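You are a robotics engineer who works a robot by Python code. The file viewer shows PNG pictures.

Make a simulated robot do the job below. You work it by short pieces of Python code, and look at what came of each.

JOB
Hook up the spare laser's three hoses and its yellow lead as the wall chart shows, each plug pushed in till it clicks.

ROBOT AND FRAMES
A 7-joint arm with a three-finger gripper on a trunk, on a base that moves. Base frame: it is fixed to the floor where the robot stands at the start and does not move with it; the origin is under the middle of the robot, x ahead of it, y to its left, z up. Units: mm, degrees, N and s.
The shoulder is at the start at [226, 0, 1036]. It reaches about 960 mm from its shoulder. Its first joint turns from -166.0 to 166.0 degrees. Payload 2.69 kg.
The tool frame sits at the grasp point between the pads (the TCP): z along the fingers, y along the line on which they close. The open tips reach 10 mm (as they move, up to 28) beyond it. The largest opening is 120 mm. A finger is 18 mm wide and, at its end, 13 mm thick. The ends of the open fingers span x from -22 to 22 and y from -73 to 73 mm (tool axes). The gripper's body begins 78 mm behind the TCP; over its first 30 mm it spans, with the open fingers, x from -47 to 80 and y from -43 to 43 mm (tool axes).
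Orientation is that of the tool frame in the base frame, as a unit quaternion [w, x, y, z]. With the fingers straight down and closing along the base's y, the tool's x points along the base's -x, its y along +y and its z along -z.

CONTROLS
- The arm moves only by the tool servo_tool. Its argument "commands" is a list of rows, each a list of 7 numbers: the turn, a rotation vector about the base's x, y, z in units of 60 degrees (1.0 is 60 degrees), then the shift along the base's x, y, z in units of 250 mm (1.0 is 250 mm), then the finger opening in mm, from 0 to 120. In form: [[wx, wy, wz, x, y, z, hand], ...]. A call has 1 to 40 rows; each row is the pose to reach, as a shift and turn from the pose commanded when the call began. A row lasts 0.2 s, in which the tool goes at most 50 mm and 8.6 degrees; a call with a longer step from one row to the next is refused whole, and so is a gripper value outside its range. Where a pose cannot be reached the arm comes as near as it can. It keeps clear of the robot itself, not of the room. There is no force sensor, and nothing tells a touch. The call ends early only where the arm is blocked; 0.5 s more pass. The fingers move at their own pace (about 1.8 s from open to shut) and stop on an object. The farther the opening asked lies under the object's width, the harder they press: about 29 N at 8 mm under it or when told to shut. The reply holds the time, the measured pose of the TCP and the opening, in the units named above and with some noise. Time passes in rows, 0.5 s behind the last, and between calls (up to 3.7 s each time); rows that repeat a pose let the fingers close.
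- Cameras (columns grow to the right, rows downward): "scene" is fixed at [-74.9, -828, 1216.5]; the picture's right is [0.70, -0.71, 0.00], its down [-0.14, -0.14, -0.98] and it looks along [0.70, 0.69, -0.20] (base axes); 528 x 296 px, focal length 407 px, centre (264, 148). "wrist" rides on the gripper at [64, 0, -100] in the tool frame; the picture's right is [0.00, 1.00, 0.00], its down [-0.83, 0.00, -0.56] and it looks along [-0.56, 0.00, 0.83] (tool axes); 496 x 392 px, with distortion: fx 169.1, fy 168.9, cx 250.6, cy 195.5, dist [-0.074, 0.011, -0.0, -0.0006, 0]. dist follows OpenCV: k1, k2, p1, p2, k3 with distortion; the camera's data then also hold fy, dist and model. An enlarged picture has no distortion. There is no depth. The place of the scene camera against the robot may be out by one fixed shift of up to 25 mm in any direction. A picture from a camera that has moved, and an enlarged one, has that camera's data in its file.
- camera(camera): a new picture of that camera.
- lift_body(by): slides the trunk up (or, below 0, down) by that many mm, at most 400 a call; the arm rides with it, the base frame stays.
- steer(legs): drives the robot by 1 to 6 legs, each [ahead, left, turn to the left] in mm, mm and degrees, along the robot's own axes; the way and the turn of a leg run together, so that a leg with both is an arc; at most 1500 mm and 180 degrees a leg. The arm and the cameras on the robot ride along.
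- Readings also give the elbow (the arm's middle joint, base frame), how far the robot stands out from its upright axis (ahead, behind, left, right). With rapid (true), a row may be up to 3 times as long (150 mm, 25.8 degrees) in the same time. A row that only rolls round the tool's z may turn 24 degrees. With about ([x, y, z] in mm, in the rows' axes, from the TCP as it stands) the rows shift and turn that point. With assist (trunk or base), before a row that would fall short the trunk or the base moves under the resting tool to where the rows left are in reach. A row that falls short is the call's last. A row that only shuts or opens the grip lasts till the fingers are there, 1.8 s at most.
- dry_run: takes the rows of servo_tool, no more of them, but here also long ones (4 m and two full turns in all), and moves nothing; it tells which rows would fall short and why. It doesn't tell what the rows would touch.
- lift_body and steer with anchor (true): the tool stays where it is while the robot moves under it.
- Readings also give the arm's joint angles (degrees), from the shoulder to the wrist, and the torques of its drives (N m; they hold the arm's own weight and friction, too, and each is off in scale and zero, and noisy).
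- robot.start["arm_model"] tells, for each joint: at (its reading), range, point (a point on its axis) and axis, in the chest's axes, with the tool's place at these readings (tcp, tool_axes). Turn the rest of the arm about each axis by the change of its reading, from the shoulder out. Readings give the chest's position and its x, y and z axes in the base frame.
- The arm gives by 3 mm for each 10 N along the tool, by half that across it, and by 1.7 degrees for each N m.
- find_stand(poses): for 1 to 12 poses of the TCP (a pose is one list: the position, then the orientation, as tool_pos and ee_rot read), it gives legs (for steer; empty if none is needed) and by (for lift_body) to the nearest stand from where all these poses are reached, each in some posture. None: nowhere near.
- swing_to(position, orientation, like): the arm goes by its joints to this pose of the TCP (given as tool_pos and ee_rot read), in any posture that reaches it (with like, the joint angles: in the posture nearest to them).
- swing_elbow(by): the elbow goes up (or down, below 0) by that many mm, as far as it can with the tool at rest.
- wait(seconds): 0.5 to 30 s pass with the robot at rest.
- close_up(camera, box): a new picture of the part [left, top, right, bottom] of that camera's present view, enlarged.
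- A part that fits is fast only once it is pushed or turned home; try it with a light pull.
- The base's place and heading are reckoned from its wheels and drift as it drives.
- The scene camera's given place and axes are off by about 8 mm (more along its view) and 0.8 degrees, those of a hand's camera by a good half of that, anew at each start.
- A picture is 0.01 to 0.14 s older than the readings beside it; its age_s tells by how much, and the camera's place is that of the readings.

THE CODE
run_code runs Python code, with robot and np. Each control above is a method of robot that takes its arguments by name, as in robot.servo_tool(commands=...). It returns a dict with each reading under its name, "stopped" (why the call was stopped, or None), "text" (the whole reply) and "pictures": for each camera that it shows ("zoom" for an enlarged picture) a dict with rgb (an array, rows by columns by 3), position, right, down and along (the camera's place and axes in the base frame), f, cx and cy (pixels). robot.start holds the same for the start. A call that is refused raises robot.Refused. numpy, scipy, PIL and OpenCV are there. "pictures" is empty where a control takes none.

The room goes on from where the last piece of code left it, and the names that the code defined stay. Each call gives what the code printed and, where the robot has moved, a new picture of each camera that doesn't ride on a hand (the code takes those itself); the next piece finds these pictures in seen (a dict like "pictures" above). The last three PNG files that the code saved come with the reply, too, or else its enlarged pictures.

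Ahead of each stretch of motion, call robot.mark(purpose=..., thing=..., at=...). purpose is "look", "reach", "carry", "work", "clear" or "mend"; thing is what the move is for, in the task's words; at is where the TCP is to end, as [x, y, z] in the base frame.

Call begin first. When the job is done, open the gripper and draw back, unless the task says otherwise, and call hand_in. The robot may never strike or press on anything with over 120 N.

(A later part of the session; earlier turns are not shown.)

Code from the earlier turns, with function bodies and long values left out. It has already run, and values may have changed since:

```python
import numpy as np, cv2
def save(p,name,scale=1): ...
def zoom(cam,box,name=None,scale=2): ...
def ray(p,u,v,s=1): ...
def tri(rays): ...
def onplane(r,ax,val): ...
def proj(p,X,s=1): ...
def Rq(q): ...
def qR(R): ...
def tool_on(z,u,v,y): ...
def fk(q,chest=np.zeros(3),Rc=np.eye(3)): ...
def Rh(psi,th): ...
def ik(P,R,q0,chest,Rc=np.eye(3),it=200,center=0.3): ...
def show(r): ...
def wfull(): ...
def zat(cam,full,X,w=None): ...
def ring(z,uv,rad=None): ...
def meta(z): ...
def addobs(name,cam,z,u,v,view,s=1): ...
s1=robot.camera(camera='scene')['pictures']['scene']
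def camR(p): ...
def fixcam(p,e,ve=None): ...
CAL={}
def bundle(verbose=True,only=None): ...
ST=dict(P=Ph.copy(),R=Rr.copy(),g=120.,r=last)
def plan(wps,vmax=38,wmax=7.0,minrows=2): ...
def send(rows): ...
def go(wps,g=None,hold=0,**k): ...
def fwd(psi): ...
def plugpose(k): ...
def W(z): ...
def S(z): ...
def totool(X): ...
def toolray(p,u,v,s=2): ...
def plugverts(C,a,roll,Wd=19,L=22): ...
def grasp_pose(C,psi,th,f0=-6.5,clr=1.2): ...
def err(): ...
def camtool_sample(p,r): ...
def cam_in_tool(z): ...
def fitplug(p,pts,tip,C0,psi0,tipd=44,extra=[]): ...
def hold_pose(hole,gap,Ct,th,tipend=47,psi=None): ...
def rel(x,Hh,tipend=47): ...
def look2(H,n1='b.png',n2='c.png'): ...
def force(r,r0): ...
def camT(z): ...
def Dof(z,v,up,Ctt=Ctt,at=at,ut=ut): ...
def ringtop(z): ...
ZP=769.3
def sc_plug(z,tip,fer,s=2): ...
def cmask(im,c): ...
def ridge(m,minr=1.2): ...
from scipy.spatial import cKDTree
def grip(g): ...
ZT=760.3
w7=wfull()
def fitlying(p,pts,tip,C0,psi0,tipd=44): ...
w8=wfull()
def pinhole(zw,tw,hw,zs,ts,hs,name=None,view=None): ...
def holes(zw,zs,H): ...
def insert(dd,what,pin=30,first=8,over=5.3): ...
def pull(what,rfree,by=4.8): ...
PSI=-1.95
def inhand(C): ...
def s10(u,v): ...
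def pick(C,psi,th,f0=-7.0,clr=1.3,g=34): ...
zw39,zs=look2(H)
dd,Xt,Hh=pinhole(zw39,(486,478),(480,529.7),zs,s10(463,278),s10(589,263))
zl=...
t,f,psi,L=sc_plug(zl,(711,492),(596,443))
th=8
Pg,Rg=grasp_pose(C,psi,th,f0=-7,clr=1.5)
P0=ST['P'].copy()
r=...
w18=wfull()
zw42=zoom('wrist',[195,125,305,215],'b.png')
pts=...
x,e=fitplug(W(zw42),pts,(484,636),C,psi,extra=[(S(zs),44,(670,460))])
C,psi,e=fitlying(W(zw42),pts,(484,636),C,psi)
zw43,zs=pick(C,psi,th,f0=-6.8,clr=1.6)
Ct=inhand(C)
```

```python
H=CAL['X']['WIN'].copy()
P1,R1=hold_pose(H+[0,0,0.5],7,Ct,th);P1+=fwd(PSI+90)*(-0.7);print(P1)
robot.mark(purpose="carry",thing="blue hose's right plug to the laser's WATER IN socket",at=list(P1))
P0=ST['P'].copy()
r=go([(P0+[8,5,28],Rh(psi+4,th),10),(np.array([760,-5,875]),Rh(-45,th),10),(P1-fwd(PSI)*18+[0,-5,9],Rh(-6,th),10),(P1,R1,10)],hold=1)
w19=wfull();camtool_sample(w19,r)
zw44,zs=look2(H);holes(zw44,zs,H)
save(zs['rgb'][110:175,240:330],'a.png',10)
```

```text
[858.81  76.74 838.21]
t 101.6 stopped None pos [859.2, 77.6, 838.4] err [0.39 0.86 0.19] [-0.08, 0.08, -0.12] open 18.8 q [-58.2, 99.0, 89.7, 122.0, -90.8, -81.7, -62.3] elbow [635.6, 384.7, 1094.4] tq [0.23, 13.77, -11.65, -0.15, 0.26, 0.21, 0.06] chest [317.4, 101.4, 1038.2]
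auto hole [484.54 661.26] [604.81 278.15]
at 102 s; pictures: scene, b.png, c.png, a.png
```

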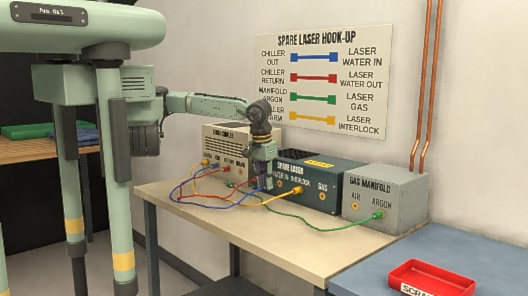

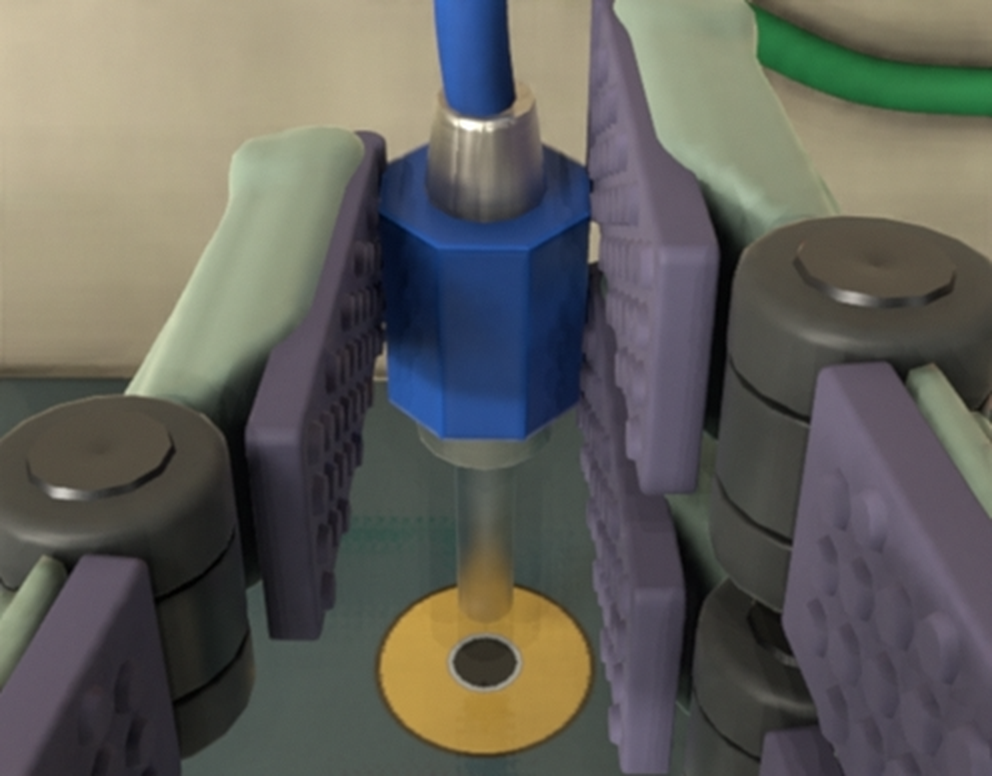

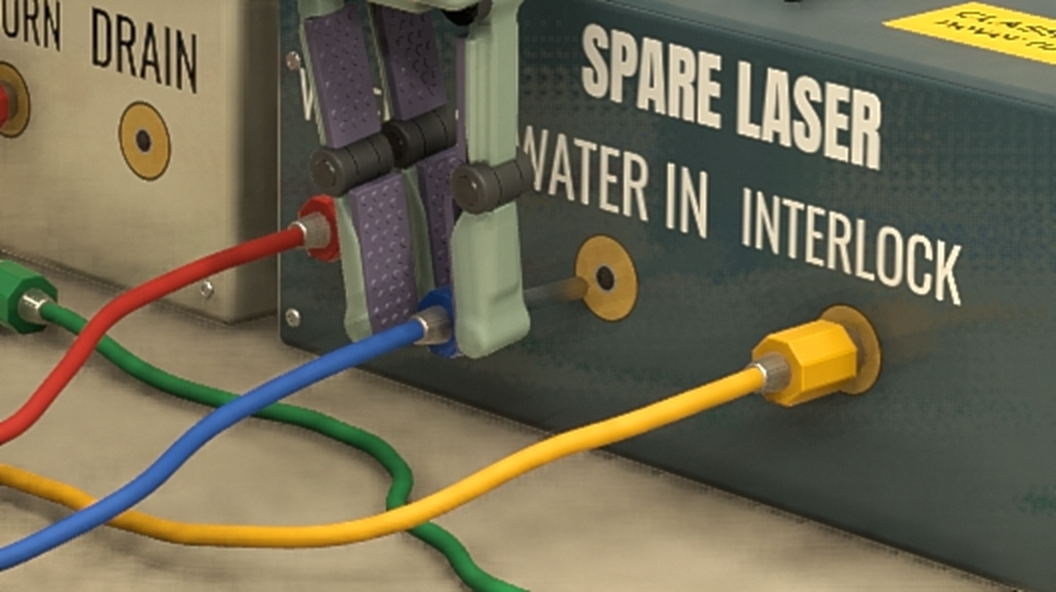

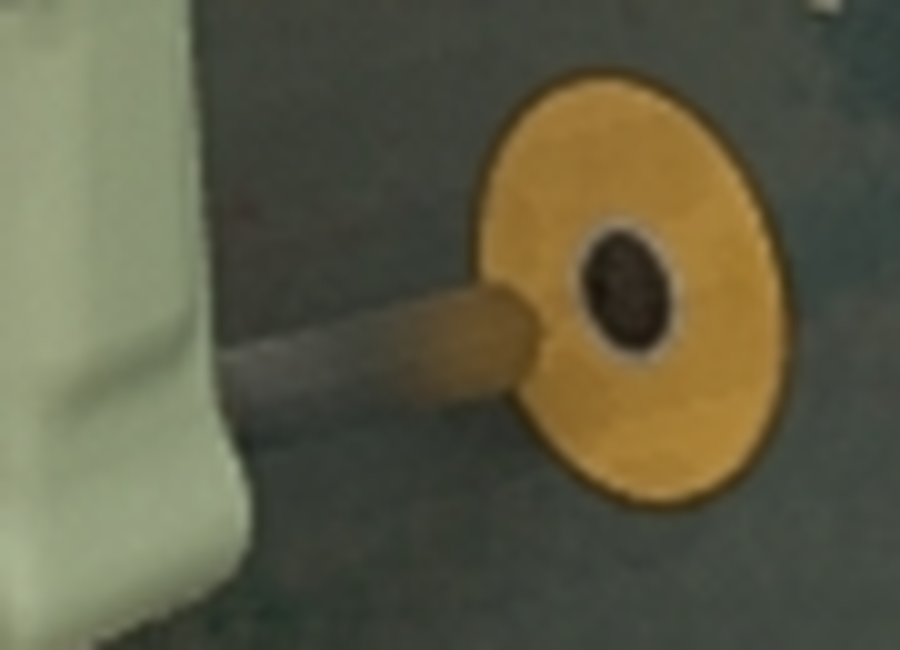

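```python
dd,Xt,Hh=pinhole(zw44,(486,595),(484.5,661.3),zs,s10(488,338),s10(627,291))
addobs('WIN','w',zw44,484.5,661.3,'w19',2)
if abs(dd[1])<3 and abs(dd[2])<3:
    ok,rfree=insert(dd,"push the blue hose's right plug into WATER IN",over=5.6)
    zw45=zoom('wrist',[195,150,305,240],'b.png')
    F=force(ST['r'],rfree);depth=(np.array(ST['r']['tool_pos'])-rfree['tool_pos'])@fwd(PSI)-dd[0]
    if ok and depth>28.8 and F[0]>8:
        r=pull("light pull on the blue plug in WATER IN",rfree,by=5.0)
        zw46=zoom('wrist',[195,150,305,240],'c.png')
    zl=zoom('scene',[160,150,400,285],'a.png')
```

```text
tip [911.52  74.95 815.51] in tool [-48.73  -0.72  29.89] hole [922.59  74.32 816.22] [0.57 0.53] gap,left,up [ 8.09 -0.25  0.71]
t 102.8 stopped None pos [875.2, 76.8, 838.1] err [ 0.33  0.85 -0.82] [-0.08, 0.32, -0.12] open 18.8 q [-56.6, 98.7, 89.8, 118.8, -91.0, -82.1, -60.7] elbow [647.5, 377.4, 1090.1] tq [1.46, 14.2, -12.9, -0.75, 0.34, 0.3, 0.1] chest [317.5, 101.5, 1038.1]
force [ 0.1  -0.23  2.92] depth 7.9
t 104.2 stopped None pos [897.5, 76.1, 838.4] err [-4.96  1.09 -0.52] [0.04, 1.0, -0.0] open 18.3 q [-53.9, 98.7, 90.6, 113.6, -91.7, -82.3, -58.1] elbow [656.7, 364.9, 1092.8] tq [1.98, 15.88, -14.86, -4.44, 3.39, 2.73, 0.16] chest [318.0, 101.1, 1038.9]
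force [15.56 -1.99  0.2 ] depth 30.2
t 105.2 stopped None pos [896.9, 76.0, 838.9] err [ 4.43  0.65 -0.02] [-0.21, -0.37, -0.13] open 18.3 q [-54.7, 98.6, 90.3, 115.1, -90.4, -81.6, -59.0] elbow [653.9, 371.1, 1090.6] tq [0.5, 13.57, -11.46, 2.41, -1.98, -1.26, 0.06] chest [319.4, 101.4, 1037.2]
force [-11.19   0.44   4.66] came out by 0.6
at 105 s; pictures: scene, b.png, c.png, a.png
```

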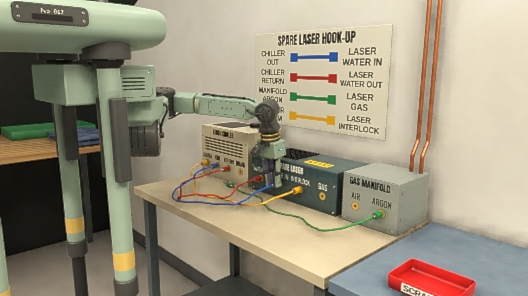

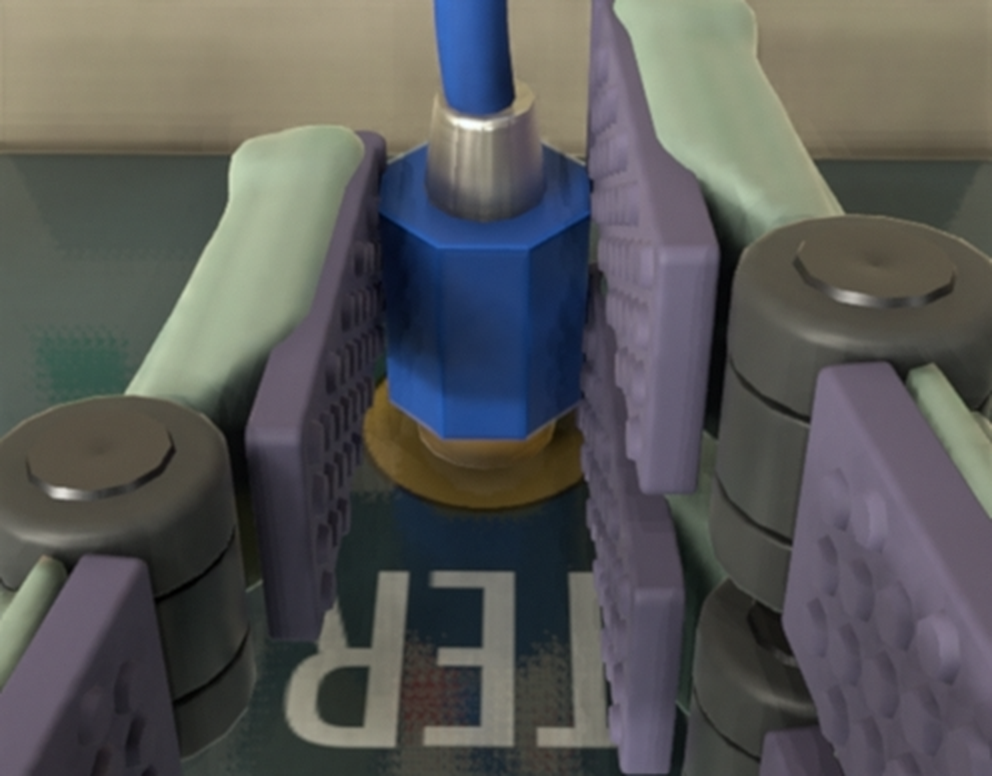

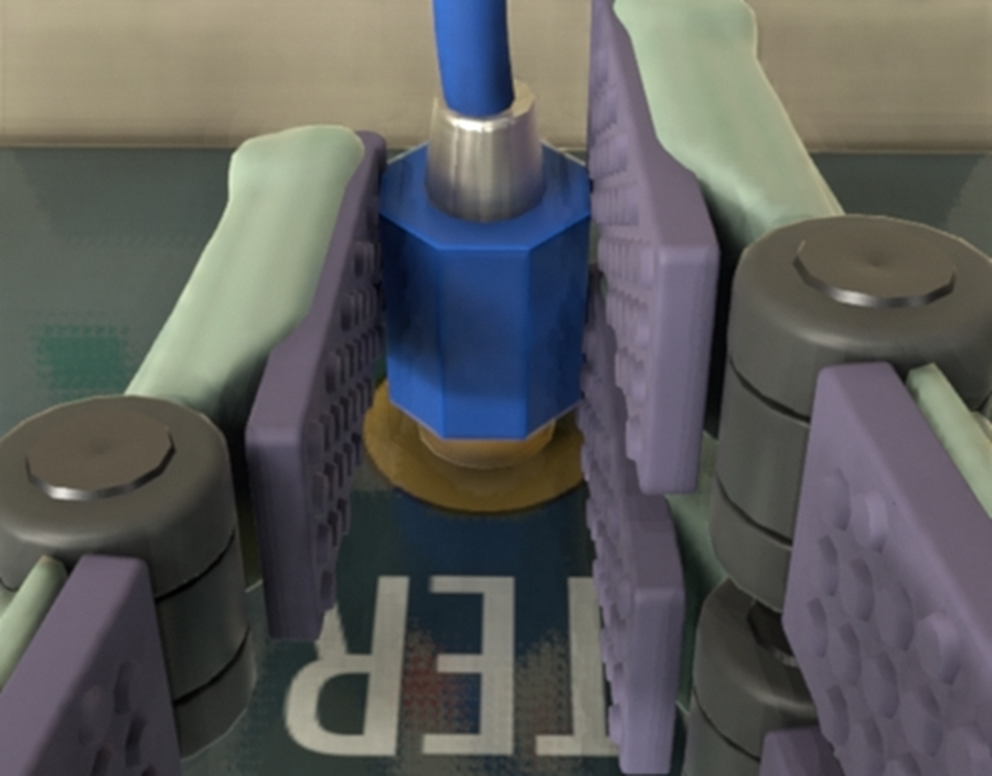

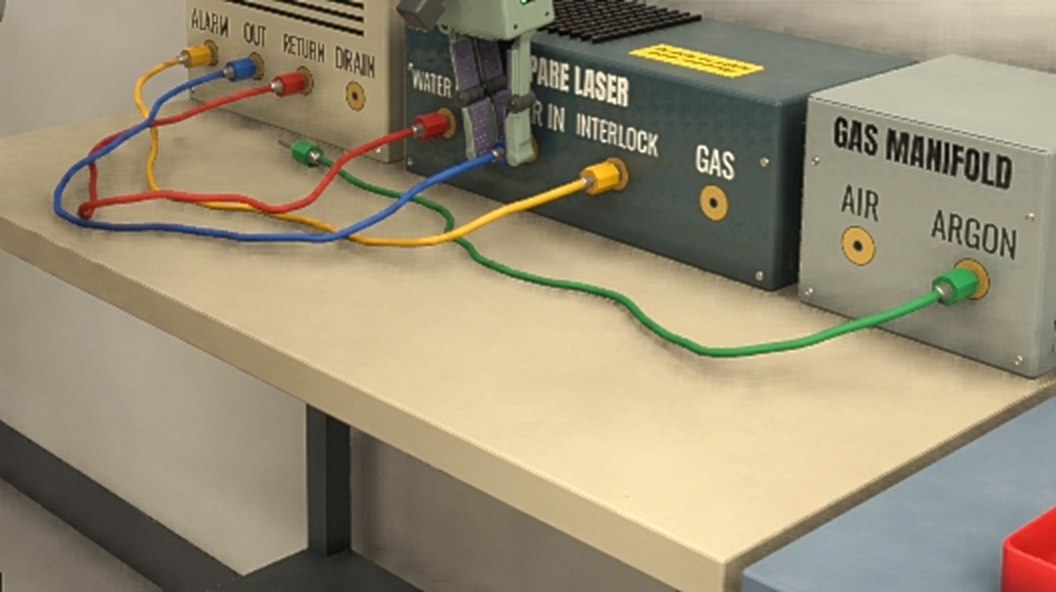

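```python
zg=zoom('scene',[245,190,345,246],'a.png')
sp=ridge(cmask(zg['rgb'],'g'));P=np.array([onplane(ray(S(zg),u,v),2,763.4) for u,v in sp])
for y in range(160,-161,-15):
    m=np.abs(P[:,1]-y)<4
    if m.any(): print(y,round(np.median(P[m,0]),1),end=' | ')
print()
zt2=zoom('scene',[330,235,528,296],'b.png')
# tray and table corner from two earlier hand pictures
for n,a,b in [('tray near-right',(w7,380,531),(w8,375,568)),('tray near-left',(w7,481,535),(w8,489,571))]:
    print(n,tri([ray(W(a[0]),*a[1:],2),ray(W(b[0]),*b[1:],2)]))
print(onplane(ray(W(w8),244,492,2),2,ZT),onplane(ray(W(w18),447,537,2),2,ZT),onplane(ray(W(w18),350,10,2),2,ZT))
```

```text
160 879.3 | 145 879.2 | 130 877.4 | 115 872.7 | 100 863.9 | 85 848.2 | 55 833.4 | 40 826.8 | 25 817.7 | 10 814.5 | -5 813.5 | -20 812.8 | -35 815.2 | -50 818.8 | -65 826.1 | -80 829.3 | -95 830.9 | -110 827.3 | -125 818.9 | -140 810.6 | -155 804.7 | 
tray near-right (array([ 706.25, -412.61,  791.27]), [11.000667344522157, 11.000667344522128])
tray near-left (array([ 769.61, -459.78,  772.77]), [0.29136938745628405, 0.29136938745644075])
[ 608.03 -365.2   760.3 ] [ 601.67 -364.1   760.3 ] [612.69 -17.03 760.3 ]
at 105 s; pictures: a.png, b.png
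```

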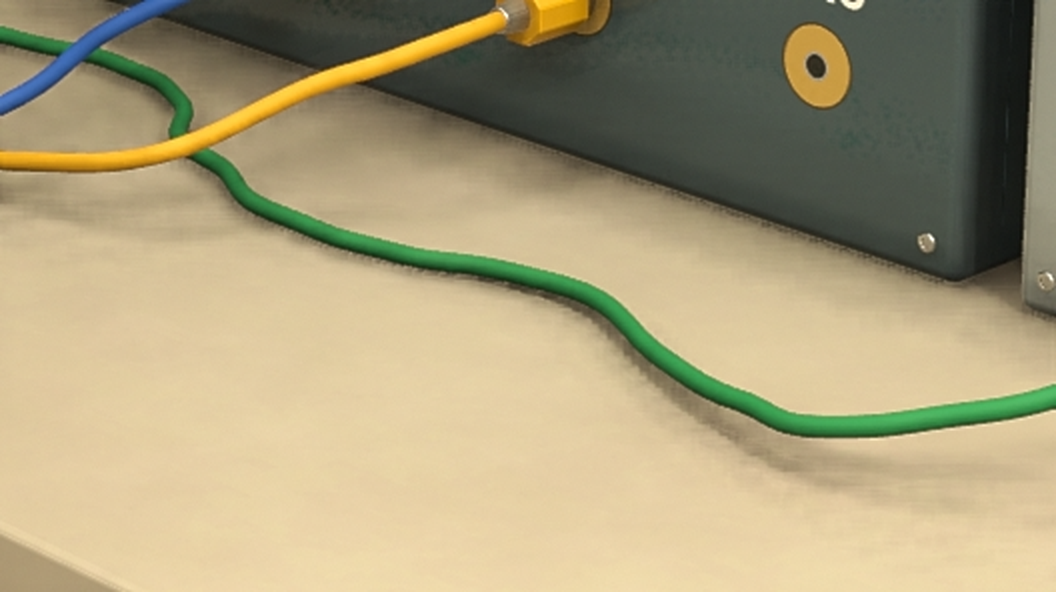

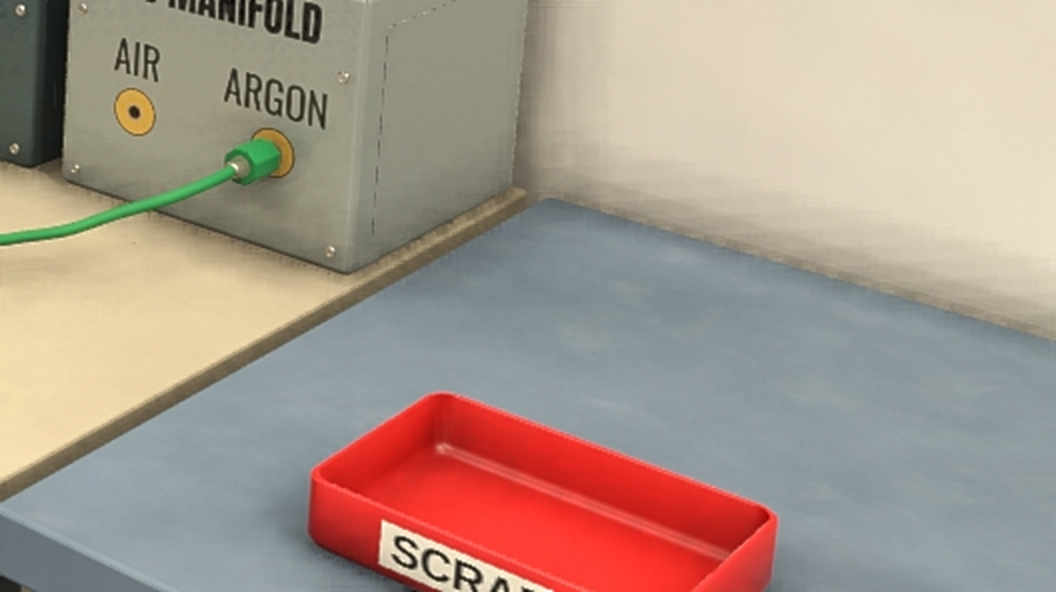

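```python
G=np.array([824.0,-61,763.4]);psi=-74;Rg=Rh(psi,0)
Pg=np.array([G[0],G[1],788.6])
robot.mark(purpose="clear",thing="blue plug in WATER IN",at=list(ST['P']+[-8,0,28]))
r=grip(32)
robot.mark(purpose="reach",thing="green hose, to draw its free plug out from under the other leads",at=list(Pg))
P0=ST['P'].copy()
r=go([(P0+[-9,0,26],ST['R'],32),(np.array([845,10,885]),Rh(-35,4),30),(Pg+[1,2,72],Rh(psi+6,0),28),(Pg+[0,0,30],Rg,28)],hold=1)
w20=wfull();camtool_sample(w20,r);save(w20,'a.png',2)
zw47=zoom('wrist',[175,90,325,220],'b.png')
zs=zat('scene',S(s1),G+[0,0,25]);save(zs,'c.png',2)
sp=ridge(cmask(zw47['rgb'],'g'));P=np.array([onplane(ray(W(zw47),u,v),2,763.4) for u,v in sp])
for y in range(0,-121,-10):
    m=np.abs(P[:,1]-y)<3
    if m.any(): print(y,round(np.median(P[m,0]),1),end=' | ')
```

```text
t 105.8 stopped None pos [894.4, 76.3, 839.3] err [1.93 0.95 0.38] [0.25, -0.04, 0.01] open 31.3 q [-54.8, 98.8, 90.3, 115.6, -90.7, -81.9, -59.3] elbow [654.9, 370.7, 1090.4] tq [1.11, 14.28, -11.45, -0.87, 0.06, 0.06, 0.14] chest [318.7, 101.3, 1038.3]
t 108.7 stopped None pos [824.0, -61.4, 817.6] err [ 0.  -0.4 -1. ] [-0.02, 0.16, 0.26] open 27.8 q [-36.6, 95.3, 90.5, 116.6, -94.7, -87.2, -6.1] elbow [725.2, 286.6, 1068.6] tq [0.27, 13.99, -11.51, 0.13, 0.03, 0.12, 0.05] chest [318.4, 102.0, 1035.2]
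0 816.0 | -10 813.3 | -20 813.1 | -30 814.5 | -40 816.0 | -50 818.3 | -60 822.4 | -70 825.6 | -80 826.9 | -90 827.7 | -100 827.5 | -110 825.4 | -120 821.4 |
at 109 s; pictures: scene, a.png, b.png, c.png
```

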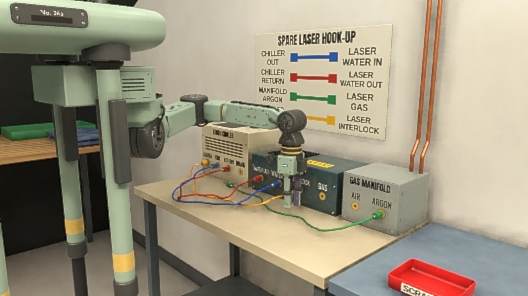

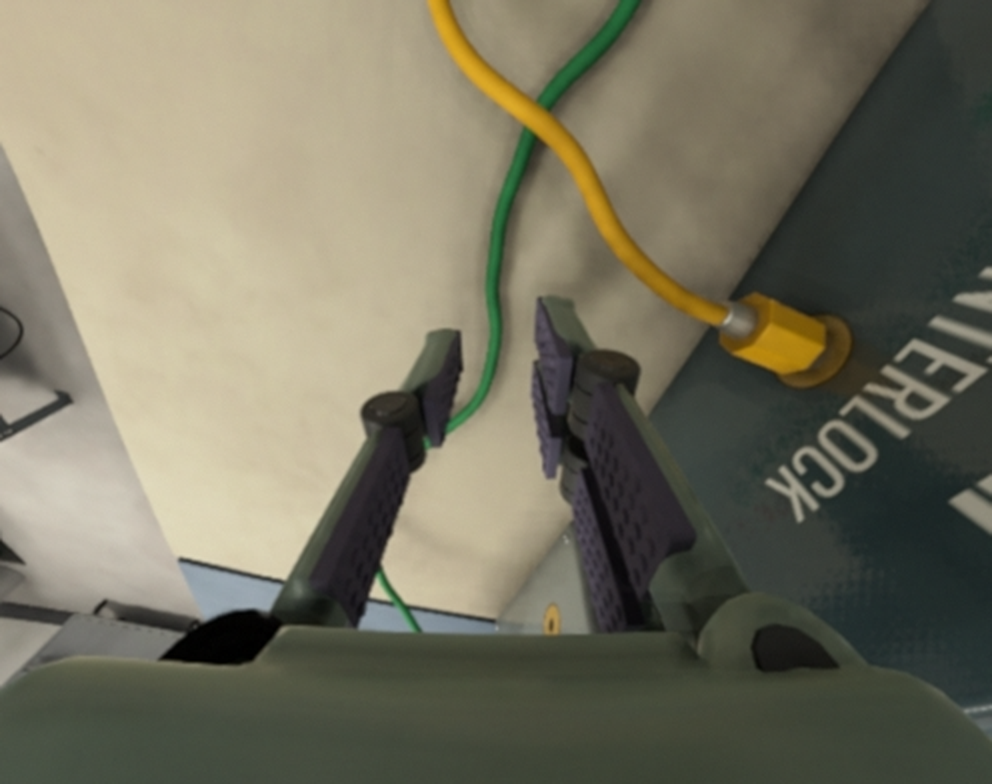

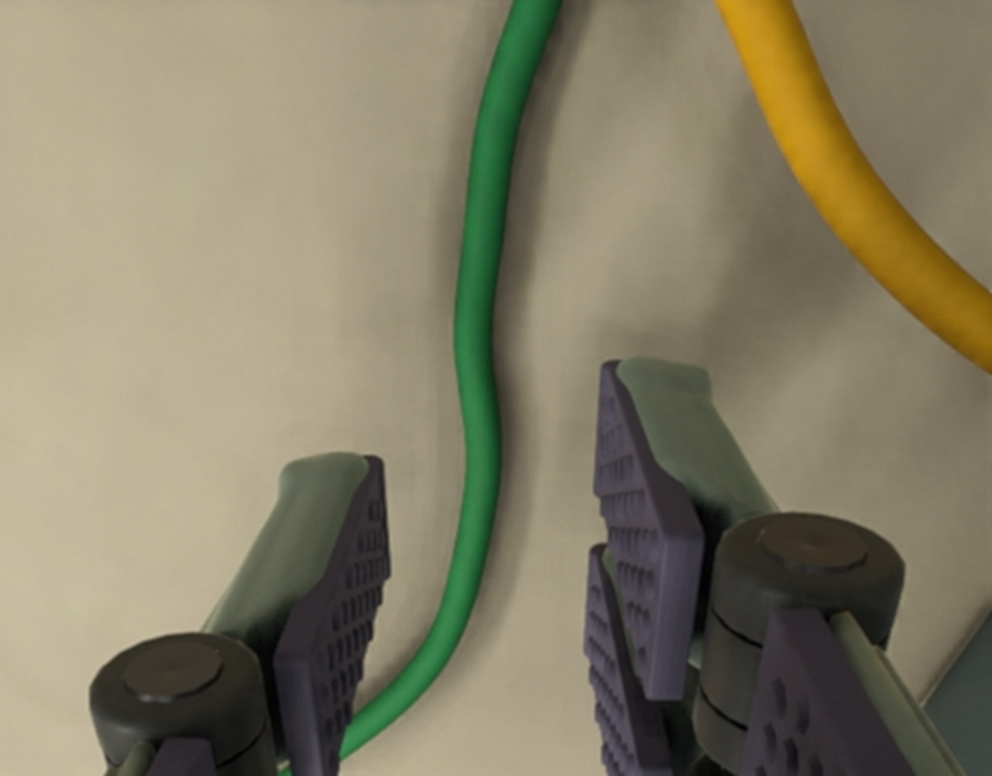

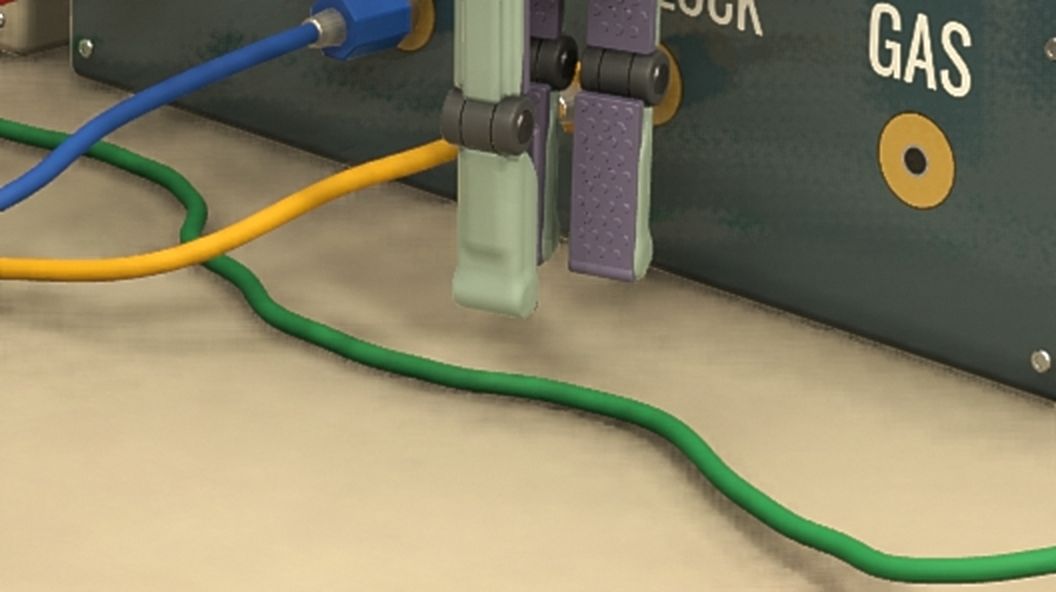

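```python
zy=zoom('scene',[215,178,315,234])
sp=ridge(cmask(zy['rgb'],'y'));kt=cKDTree(sp)
for uv in [(700,310),(660,280),(620,238),(590,190),(560,140),(520,105),(480,75),(450,35),(438,3)]:
    o,d=ray(W(w20),*uv,2);P=np.array([onplane((o,d),2,z) for z in np.arange(762,825,0.5)])
    e=kt.query([proj(S(zy),p) for p in P])[0];i=e.argmin();print(uv,P[i],round(e[i],1))
Pg=np.array([822.3,-60.5,789.0]);Rg=Rh(-75,0)
r=go([(Pg,Rg,24)],vmax=12)
zq=zoom('wrist',[195,135,305,225],'a.png')
dz=r['tool_pos'][2]-787.6;print(dz)
P0=ST['P'].copy()
rows=[[0,0,0,0,0,-max(0,min(dz,1.8))/250*k,2.0] for k in (0.3,0.7,1,1)]
r=send(rows)
zw48=zoom('wrist',[195,135,305,225],'b.png')
zs=zat('scene',S(s1),G+[0,0,15]);save(zs,'c.png',2)
```

```text
(700, 310) [873.29 -18.54 820.  ] 42.3
(660, 280) [861.31 -15.49 813.  ] 20.4
(620, 238) [846.39  -8.93 808.5 ] 0.5
(590, 190) [833.97  -0.17 805.  ] 0.2
(560, 140) [822.29   8.9  800.  ] 0.5
(520, 105) [809.34  13.98 795.  ] 0.5
(480, 75) [796.54  18.12 790.5 ] 0.4
(450, 35) [785.81  25.22 786.5 ] 0.3
(438, 3) [780.52  31.7  783.5 ] 0.3
t 109.8 stopped None pos [823.4, -60.7, 788.9] err [ 1.1 -0.2 -0.1] [0.05, 0.25, 0.27] open 23.9 q [-36.6, 93.8, 93.9, 116.9, -91.9, -84.9, -5.4] elbow [728.0, 287.1, 1058.5] tq [0.36, 14.1, -11.34, 0.58, 0.01, 0.09, 0.05] chest [318.0, 101.7, 1035.1]
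1.2999999999999545
t 111.4 stopped None pos [823.4, -60.7, 788.7] err [ 1.1 -0.2  1. ] [0.05, 0.25, -0.3] open 5.6 q [-36.5, 93.8, 93.9, 116.9, -91.8, -84.9, -4.9] elbow [728.0, 287.1, 1058.5] tq [0.76, 13.9, -10.52, 0.24, -0.09, 0.04, 0.07] chest [317.9, 101.7, 1035.1]
at 111 s; pictures: scene, a.png, b.png, c.png
```

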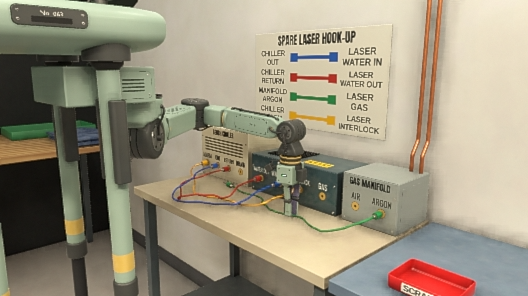

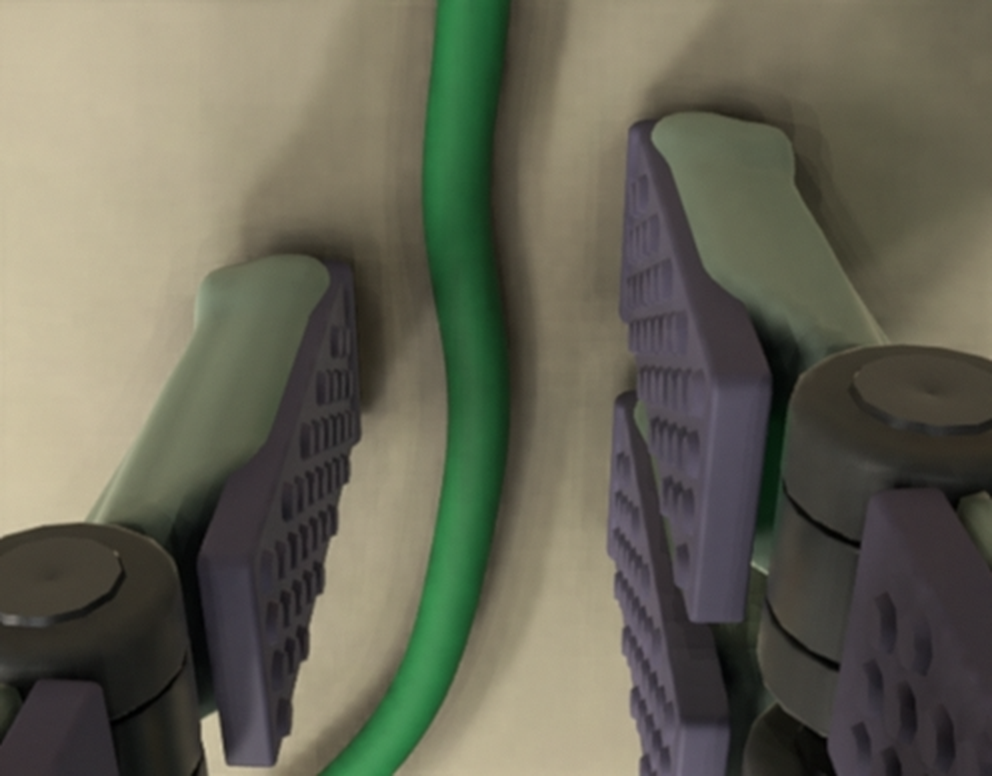

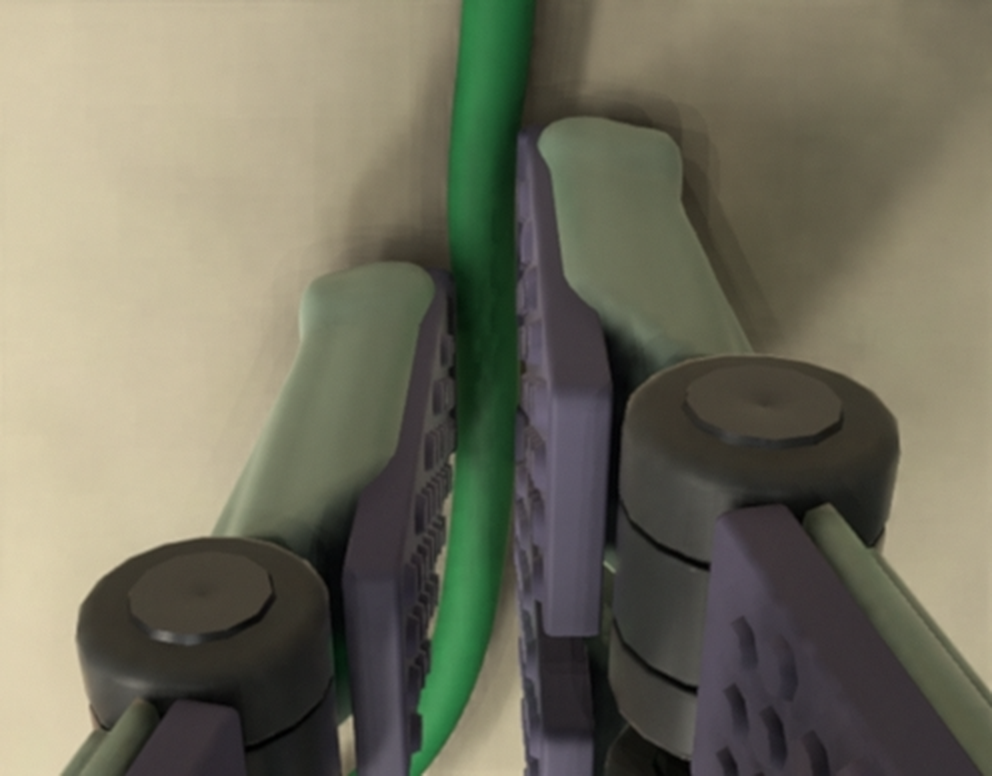

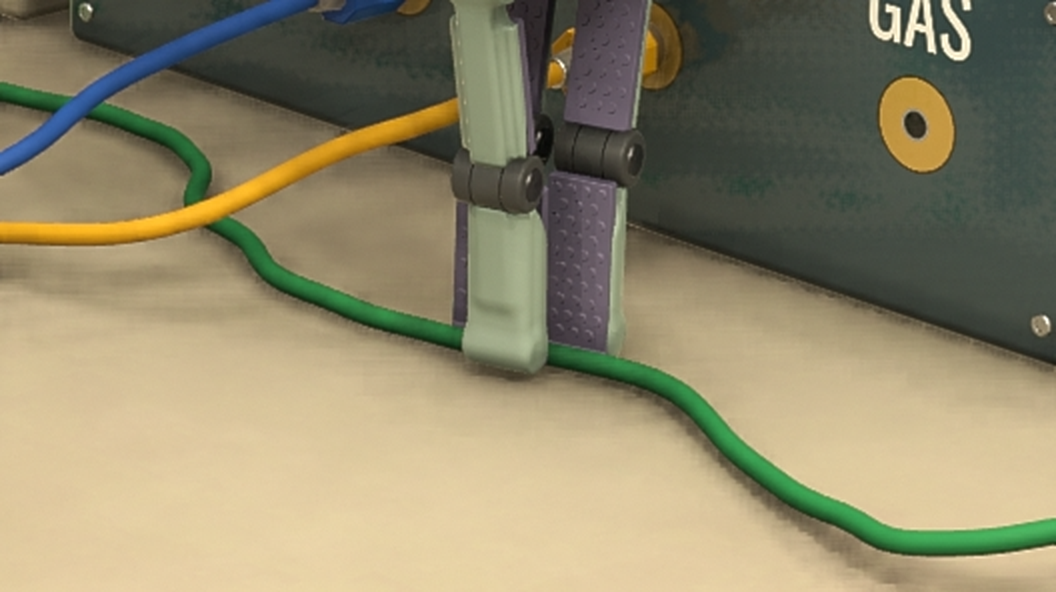

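```python
robot.mark(purpose="work",thing="draw the green hose's free plug out from under the other leads",at=[650,-375,800])
r=go([(np.array([818,-78,799]),Rh(-78,0),2),(np.array([788,-138,806]),Rh(-86,0),2),(np.array([725,-222,808]),Rh(-88,0),2),(np.array([680,-305,808]),Rh(-76,0),2)],vmax=26)
zl=zoom('scene',[200,160,420,284],'a.png')
w21=wfull();save(w21,'b.png',2)
```

```text
t 114.5 stopped None pos [680.3, -305.2, 808.0] err [ 0.3 -0.2  0. ] [-0.11, 0.23, 0.06] open 5.6 q [3.5, 94.2, 92.4, 107.2, -93.5, -86.2, -34.6] elbow [773.2, 43.2, 1061.5] tq [1.29, 16.0, -11.92, 0.47, 0.09, -0.01, 0.08] chest [318.1, 101.2, 1039.0]
at 114 s; pictures: scene, a.png, b.png
```

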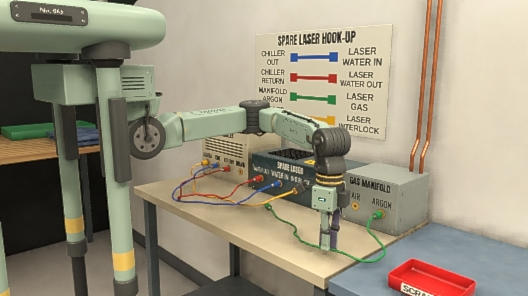

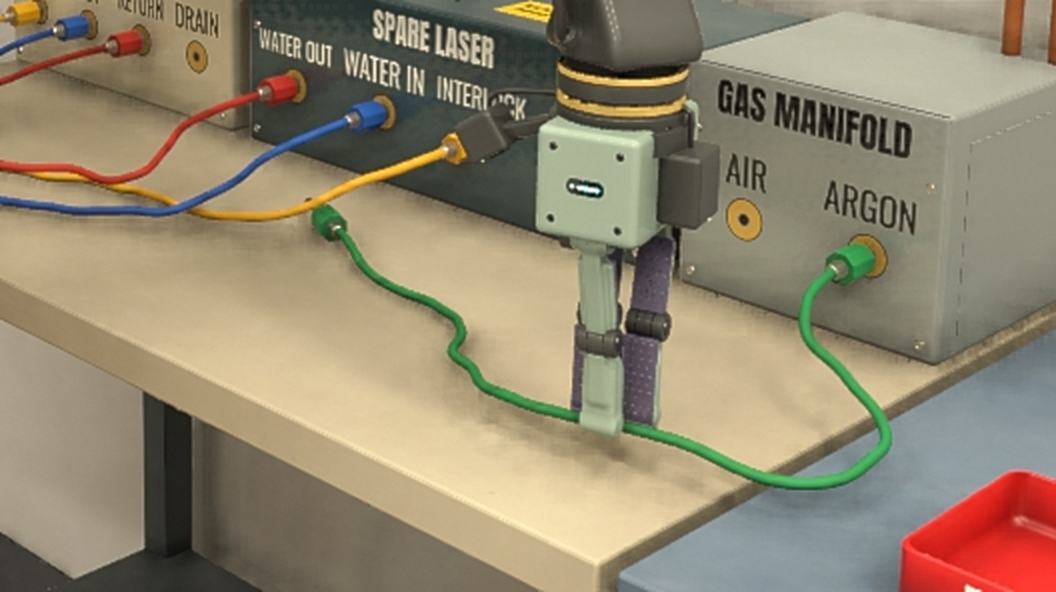

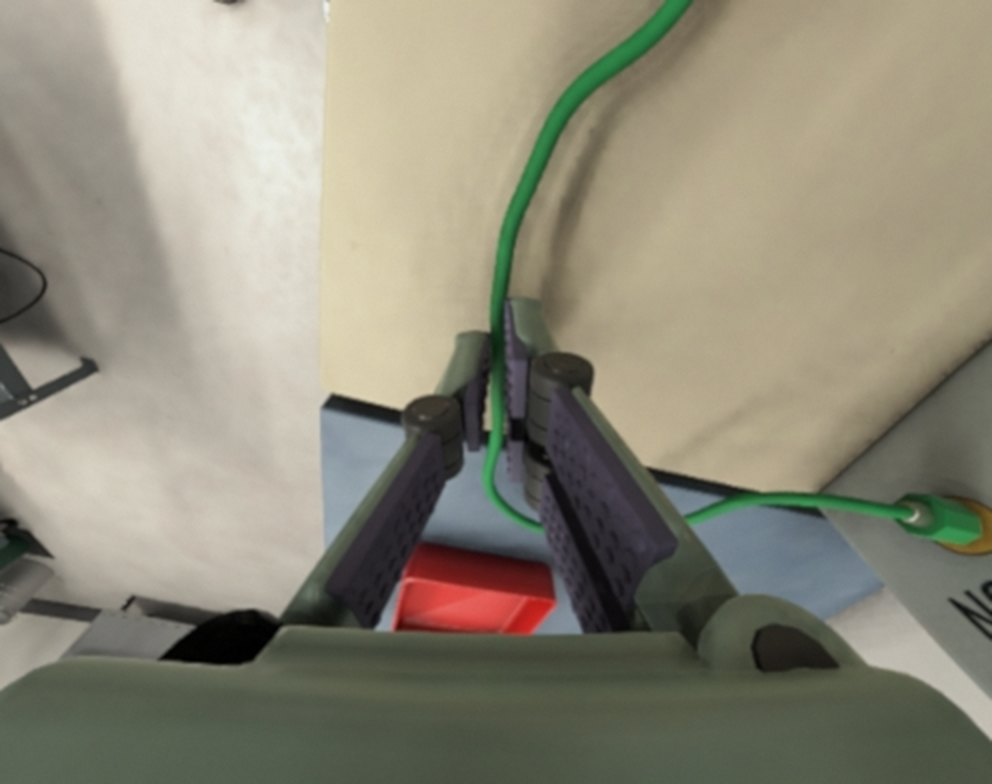

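```python
zp=zoom('scene',[235,185,323,234],'a.png')
print(onplane(ray(S(zl),339,233,2),2,ZP),onplane(ray(S(zl),327,221,2),2,ZP))
zsg=zoom('scene',[320,205,430,275]);sp=ridge(cmask(zsg['rgb'],'g'));kt=cKDTree(sp)
for uv in [(489,480),(500,508),(530,526),(700,515),(760,499),(830,502)]:
    o,d=ray(W(w21),*uv,2);P=np.array([onplane((o,d),2,z) for z in np.arange(755,825,0.5)])
    e=kt.query([proj(S(zsg),p) for p in P])[0];i=e.argmin();print(uv,P[i],round(e[i],1))
print('tray',tri([ray(W(w21),418,546,2),ray(S(zt2),318,470,2)]),tri([ray(W(w21),550,566,2),ray(S(zt2),440,394,2)]))
```

```text
[810.32   9.03 769.3 ] [821.36  31.09 769.3 ]
(489, 480) [ 695.86 -384.8   777.  ] 0.4
(500, 508) [ 707.36 -405.89  777.5 ] 0.2
(530, 526) [ 728.8  -416.62  778.5 ] 0.2
(700, 515) [ 800.4  -360.61  797.5 ] 0.2
(760, 499) [ 814.5  -336.97  803.5 ] 0.5
(830, 502) [ 838.12 -324.41  811.  ] 0.3
tray (array([ 670.52, -469.55,  779.92]), [8.739237003441135, 8.739237003440987]) (array([ 767.27, -474.97,  777.99]), [10.062144392627046, 10.062144392626887])
at 114 s; pictures: a.png
```

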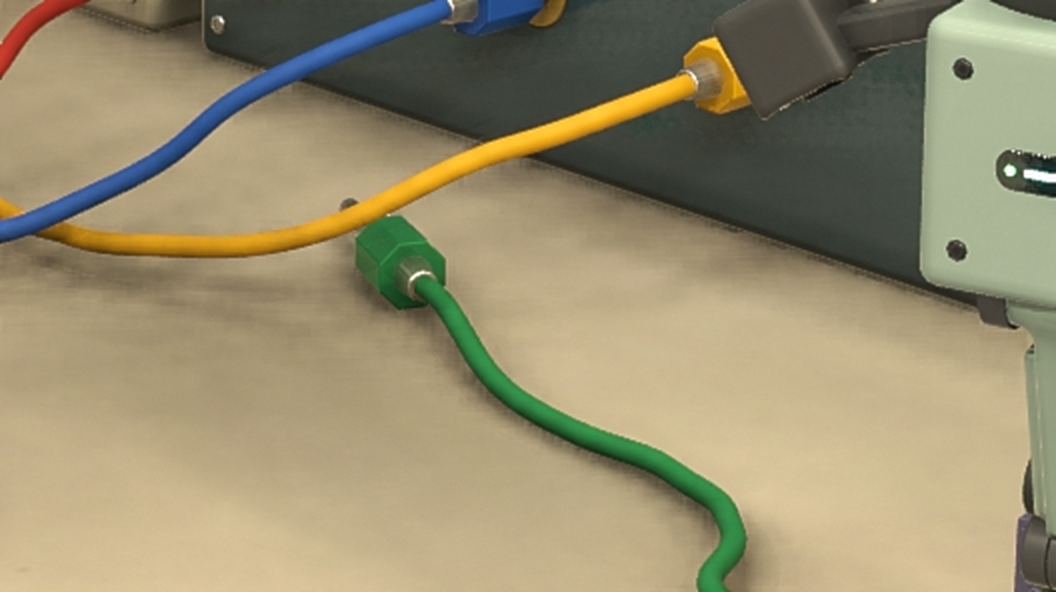

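```python
r=go([(np.array([654,-346,804]),Rh(-62,0),2),(np.array([638,-368,793]),Rh(-52,0),2)],vmax=24)
zl=zoom('scene',[200,160,440,295],'a.png')
zp=zoom('scene',[240,190,328,239],'b.png')
```

```text
t 115.9 stopped None pos [639.6, -369.0, 792.3] err [ 1.6 -1.  -0.7] [-0.0, 0.0, 0.2] open 5.1 q [15.3, 93.1, 94.1, 99.5, -92.4, -85.6, -62.8] elbow [755.1, -25.2, 1055.3] tq [0.75, 16.94, -11.81, 0.4, 0.06, -0.02, 0.05] chest [318.0, 101.2, 1039.1]
at 116 s; pictures: scene, a.png, b.png
```

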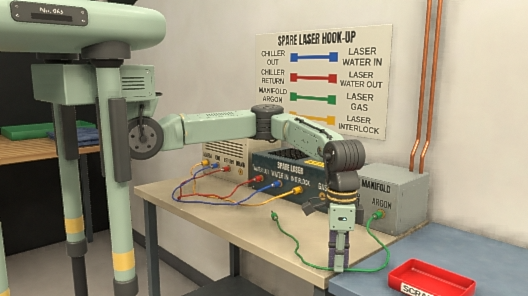

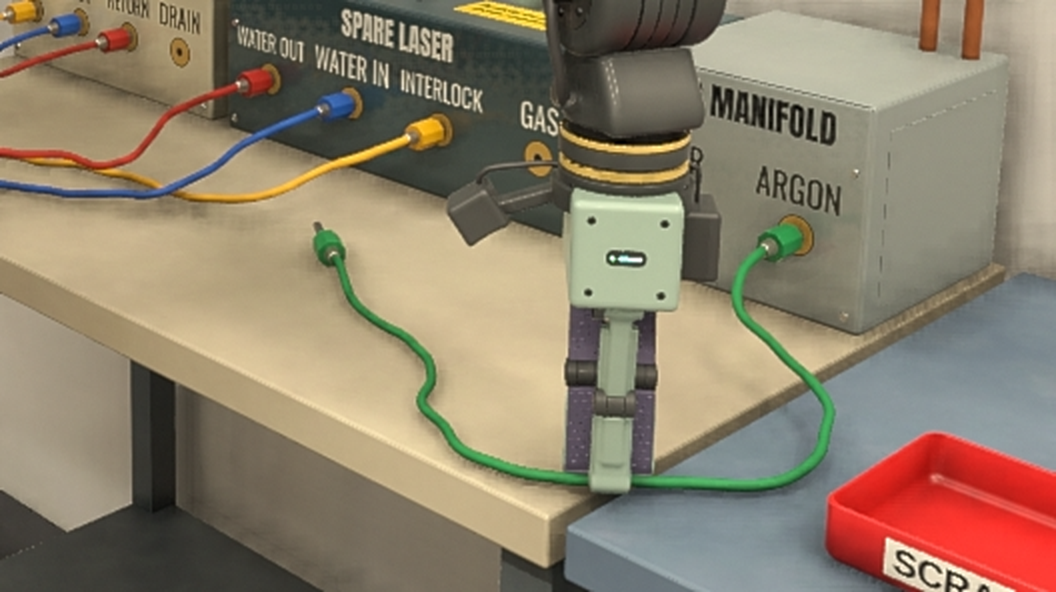

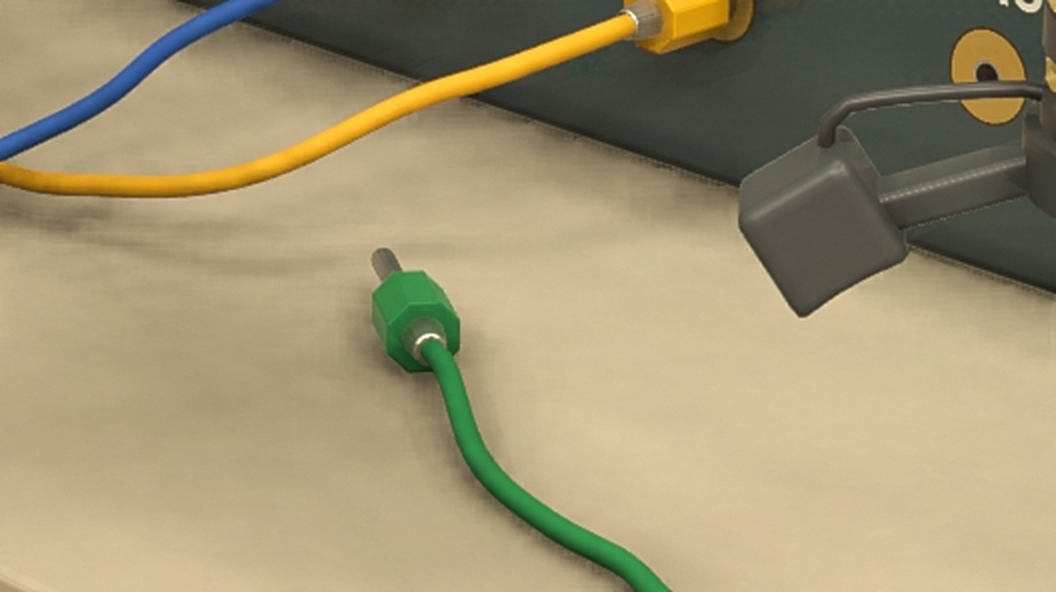

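```python
robot.mark(purpose="clear",thing="green hose",at=list(ST['P']+[0,0,40]))
r=grip(34)
zl=zoom('scene',[200,160,440,295],'a.png')
zp=zoom('scene',[240,190,328,239],'b.png')
```

```text
t 116.9 stopped None pos [639.7, -367.2, 793.5] err [1.7 0.8 0.5] [-0.0, 0.0, 0.2] open 33.4 q [15.3, 93.1, 94.1, 99.5, -92.4, -85.6, -62.8] elbow [756.1, -27.9, 1054.7] tq [0.21, 16.38, -11.02, 0.17, 0.07, -0.16, 0.08] chest [317.9, 101.2, 1039.1]
at 117 s; pictures: scene, a.png, b.png
```

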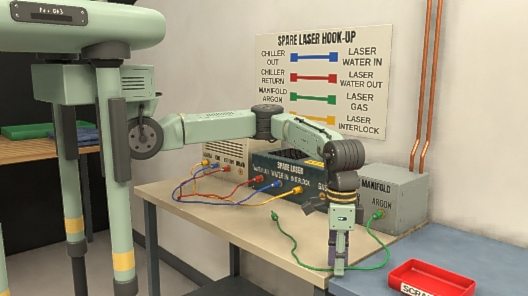

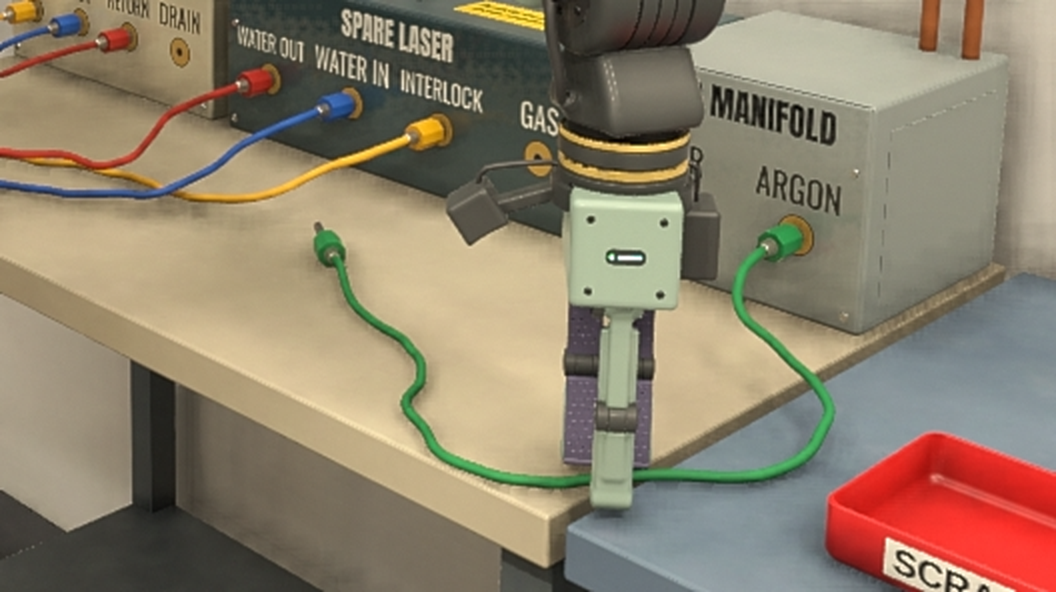

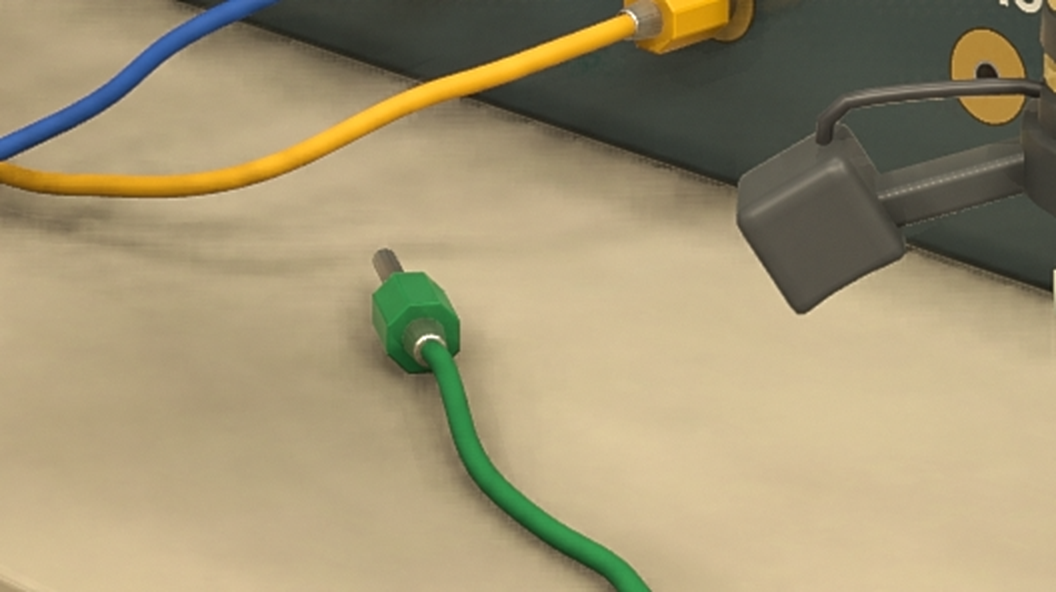

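```python
t,f,psi,L=sc_plug(zp,(385,261),(430,349));print(t,f,psi,L)
C=(f+21*fwd(psi)+t-44*fwd(psi))/2+[-1,-2,0];th=8
Pg,Rg=grasp_pose(C,psi,th,f0=-7,clr=1.5);print(C,Pg)
q,e,m,_=ik(Pg,Rg,r['joint angles'],np.array(r['chest position']));print(q,e,m)
assert e<1 and m>10
robot.mark(purpose="reach",thing="green hose's left plug",at=list(Pg))
P0=ST['P'].copy()
r=go([(P0+[2,3,26],ST['R'],34),(np.array([690,-230,858]),Rh(0,4),34),(Pg+[-8,-22,52],Rh(psi-9,th),34),(Pg+[0,0,32],Rg,34)],hold=1,wmax=7.6)
w22=wfull();camtool_sample(w22,r);save(w22,'a.png',2)
zw49=zoom('wrist',[195,125,305,215],'b.png')
zs=zat('scene',S(s1),C+[0,0,25]);save(zs,'c.png',2)
```

```text
[795.68 -12.76 769.3 ] [759.17 -63.41 769.3 ] 54.22123699661502 62.439097640406665
[769.7  -49.41 769.3 ] [763.35 -58.23 792.39]
[ -34.02   97.65   96.01  128.59  -88.06  -87.35 -148.64] 3.7455643031440257e-13 18.407828245760044
t 120.8 stopped None pos [763.0, -57.5, 826.1] err [-0.35  0.73  1.71] [-0.09, -0.04, 0.19] open 33.5 q [-34.8, 104.4, 93.2, 128.8, -95.0, -85.3, -147.6] elbow [724.2, 270.1, 1122.5] tq [1.16, 11.97, -10.54, -0.94, -0.04, -0.24, 0.13] chest [317.9, 100.4, 1035.7]
at 121 s; pictures: scene, a.png, b.png, c.png
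```

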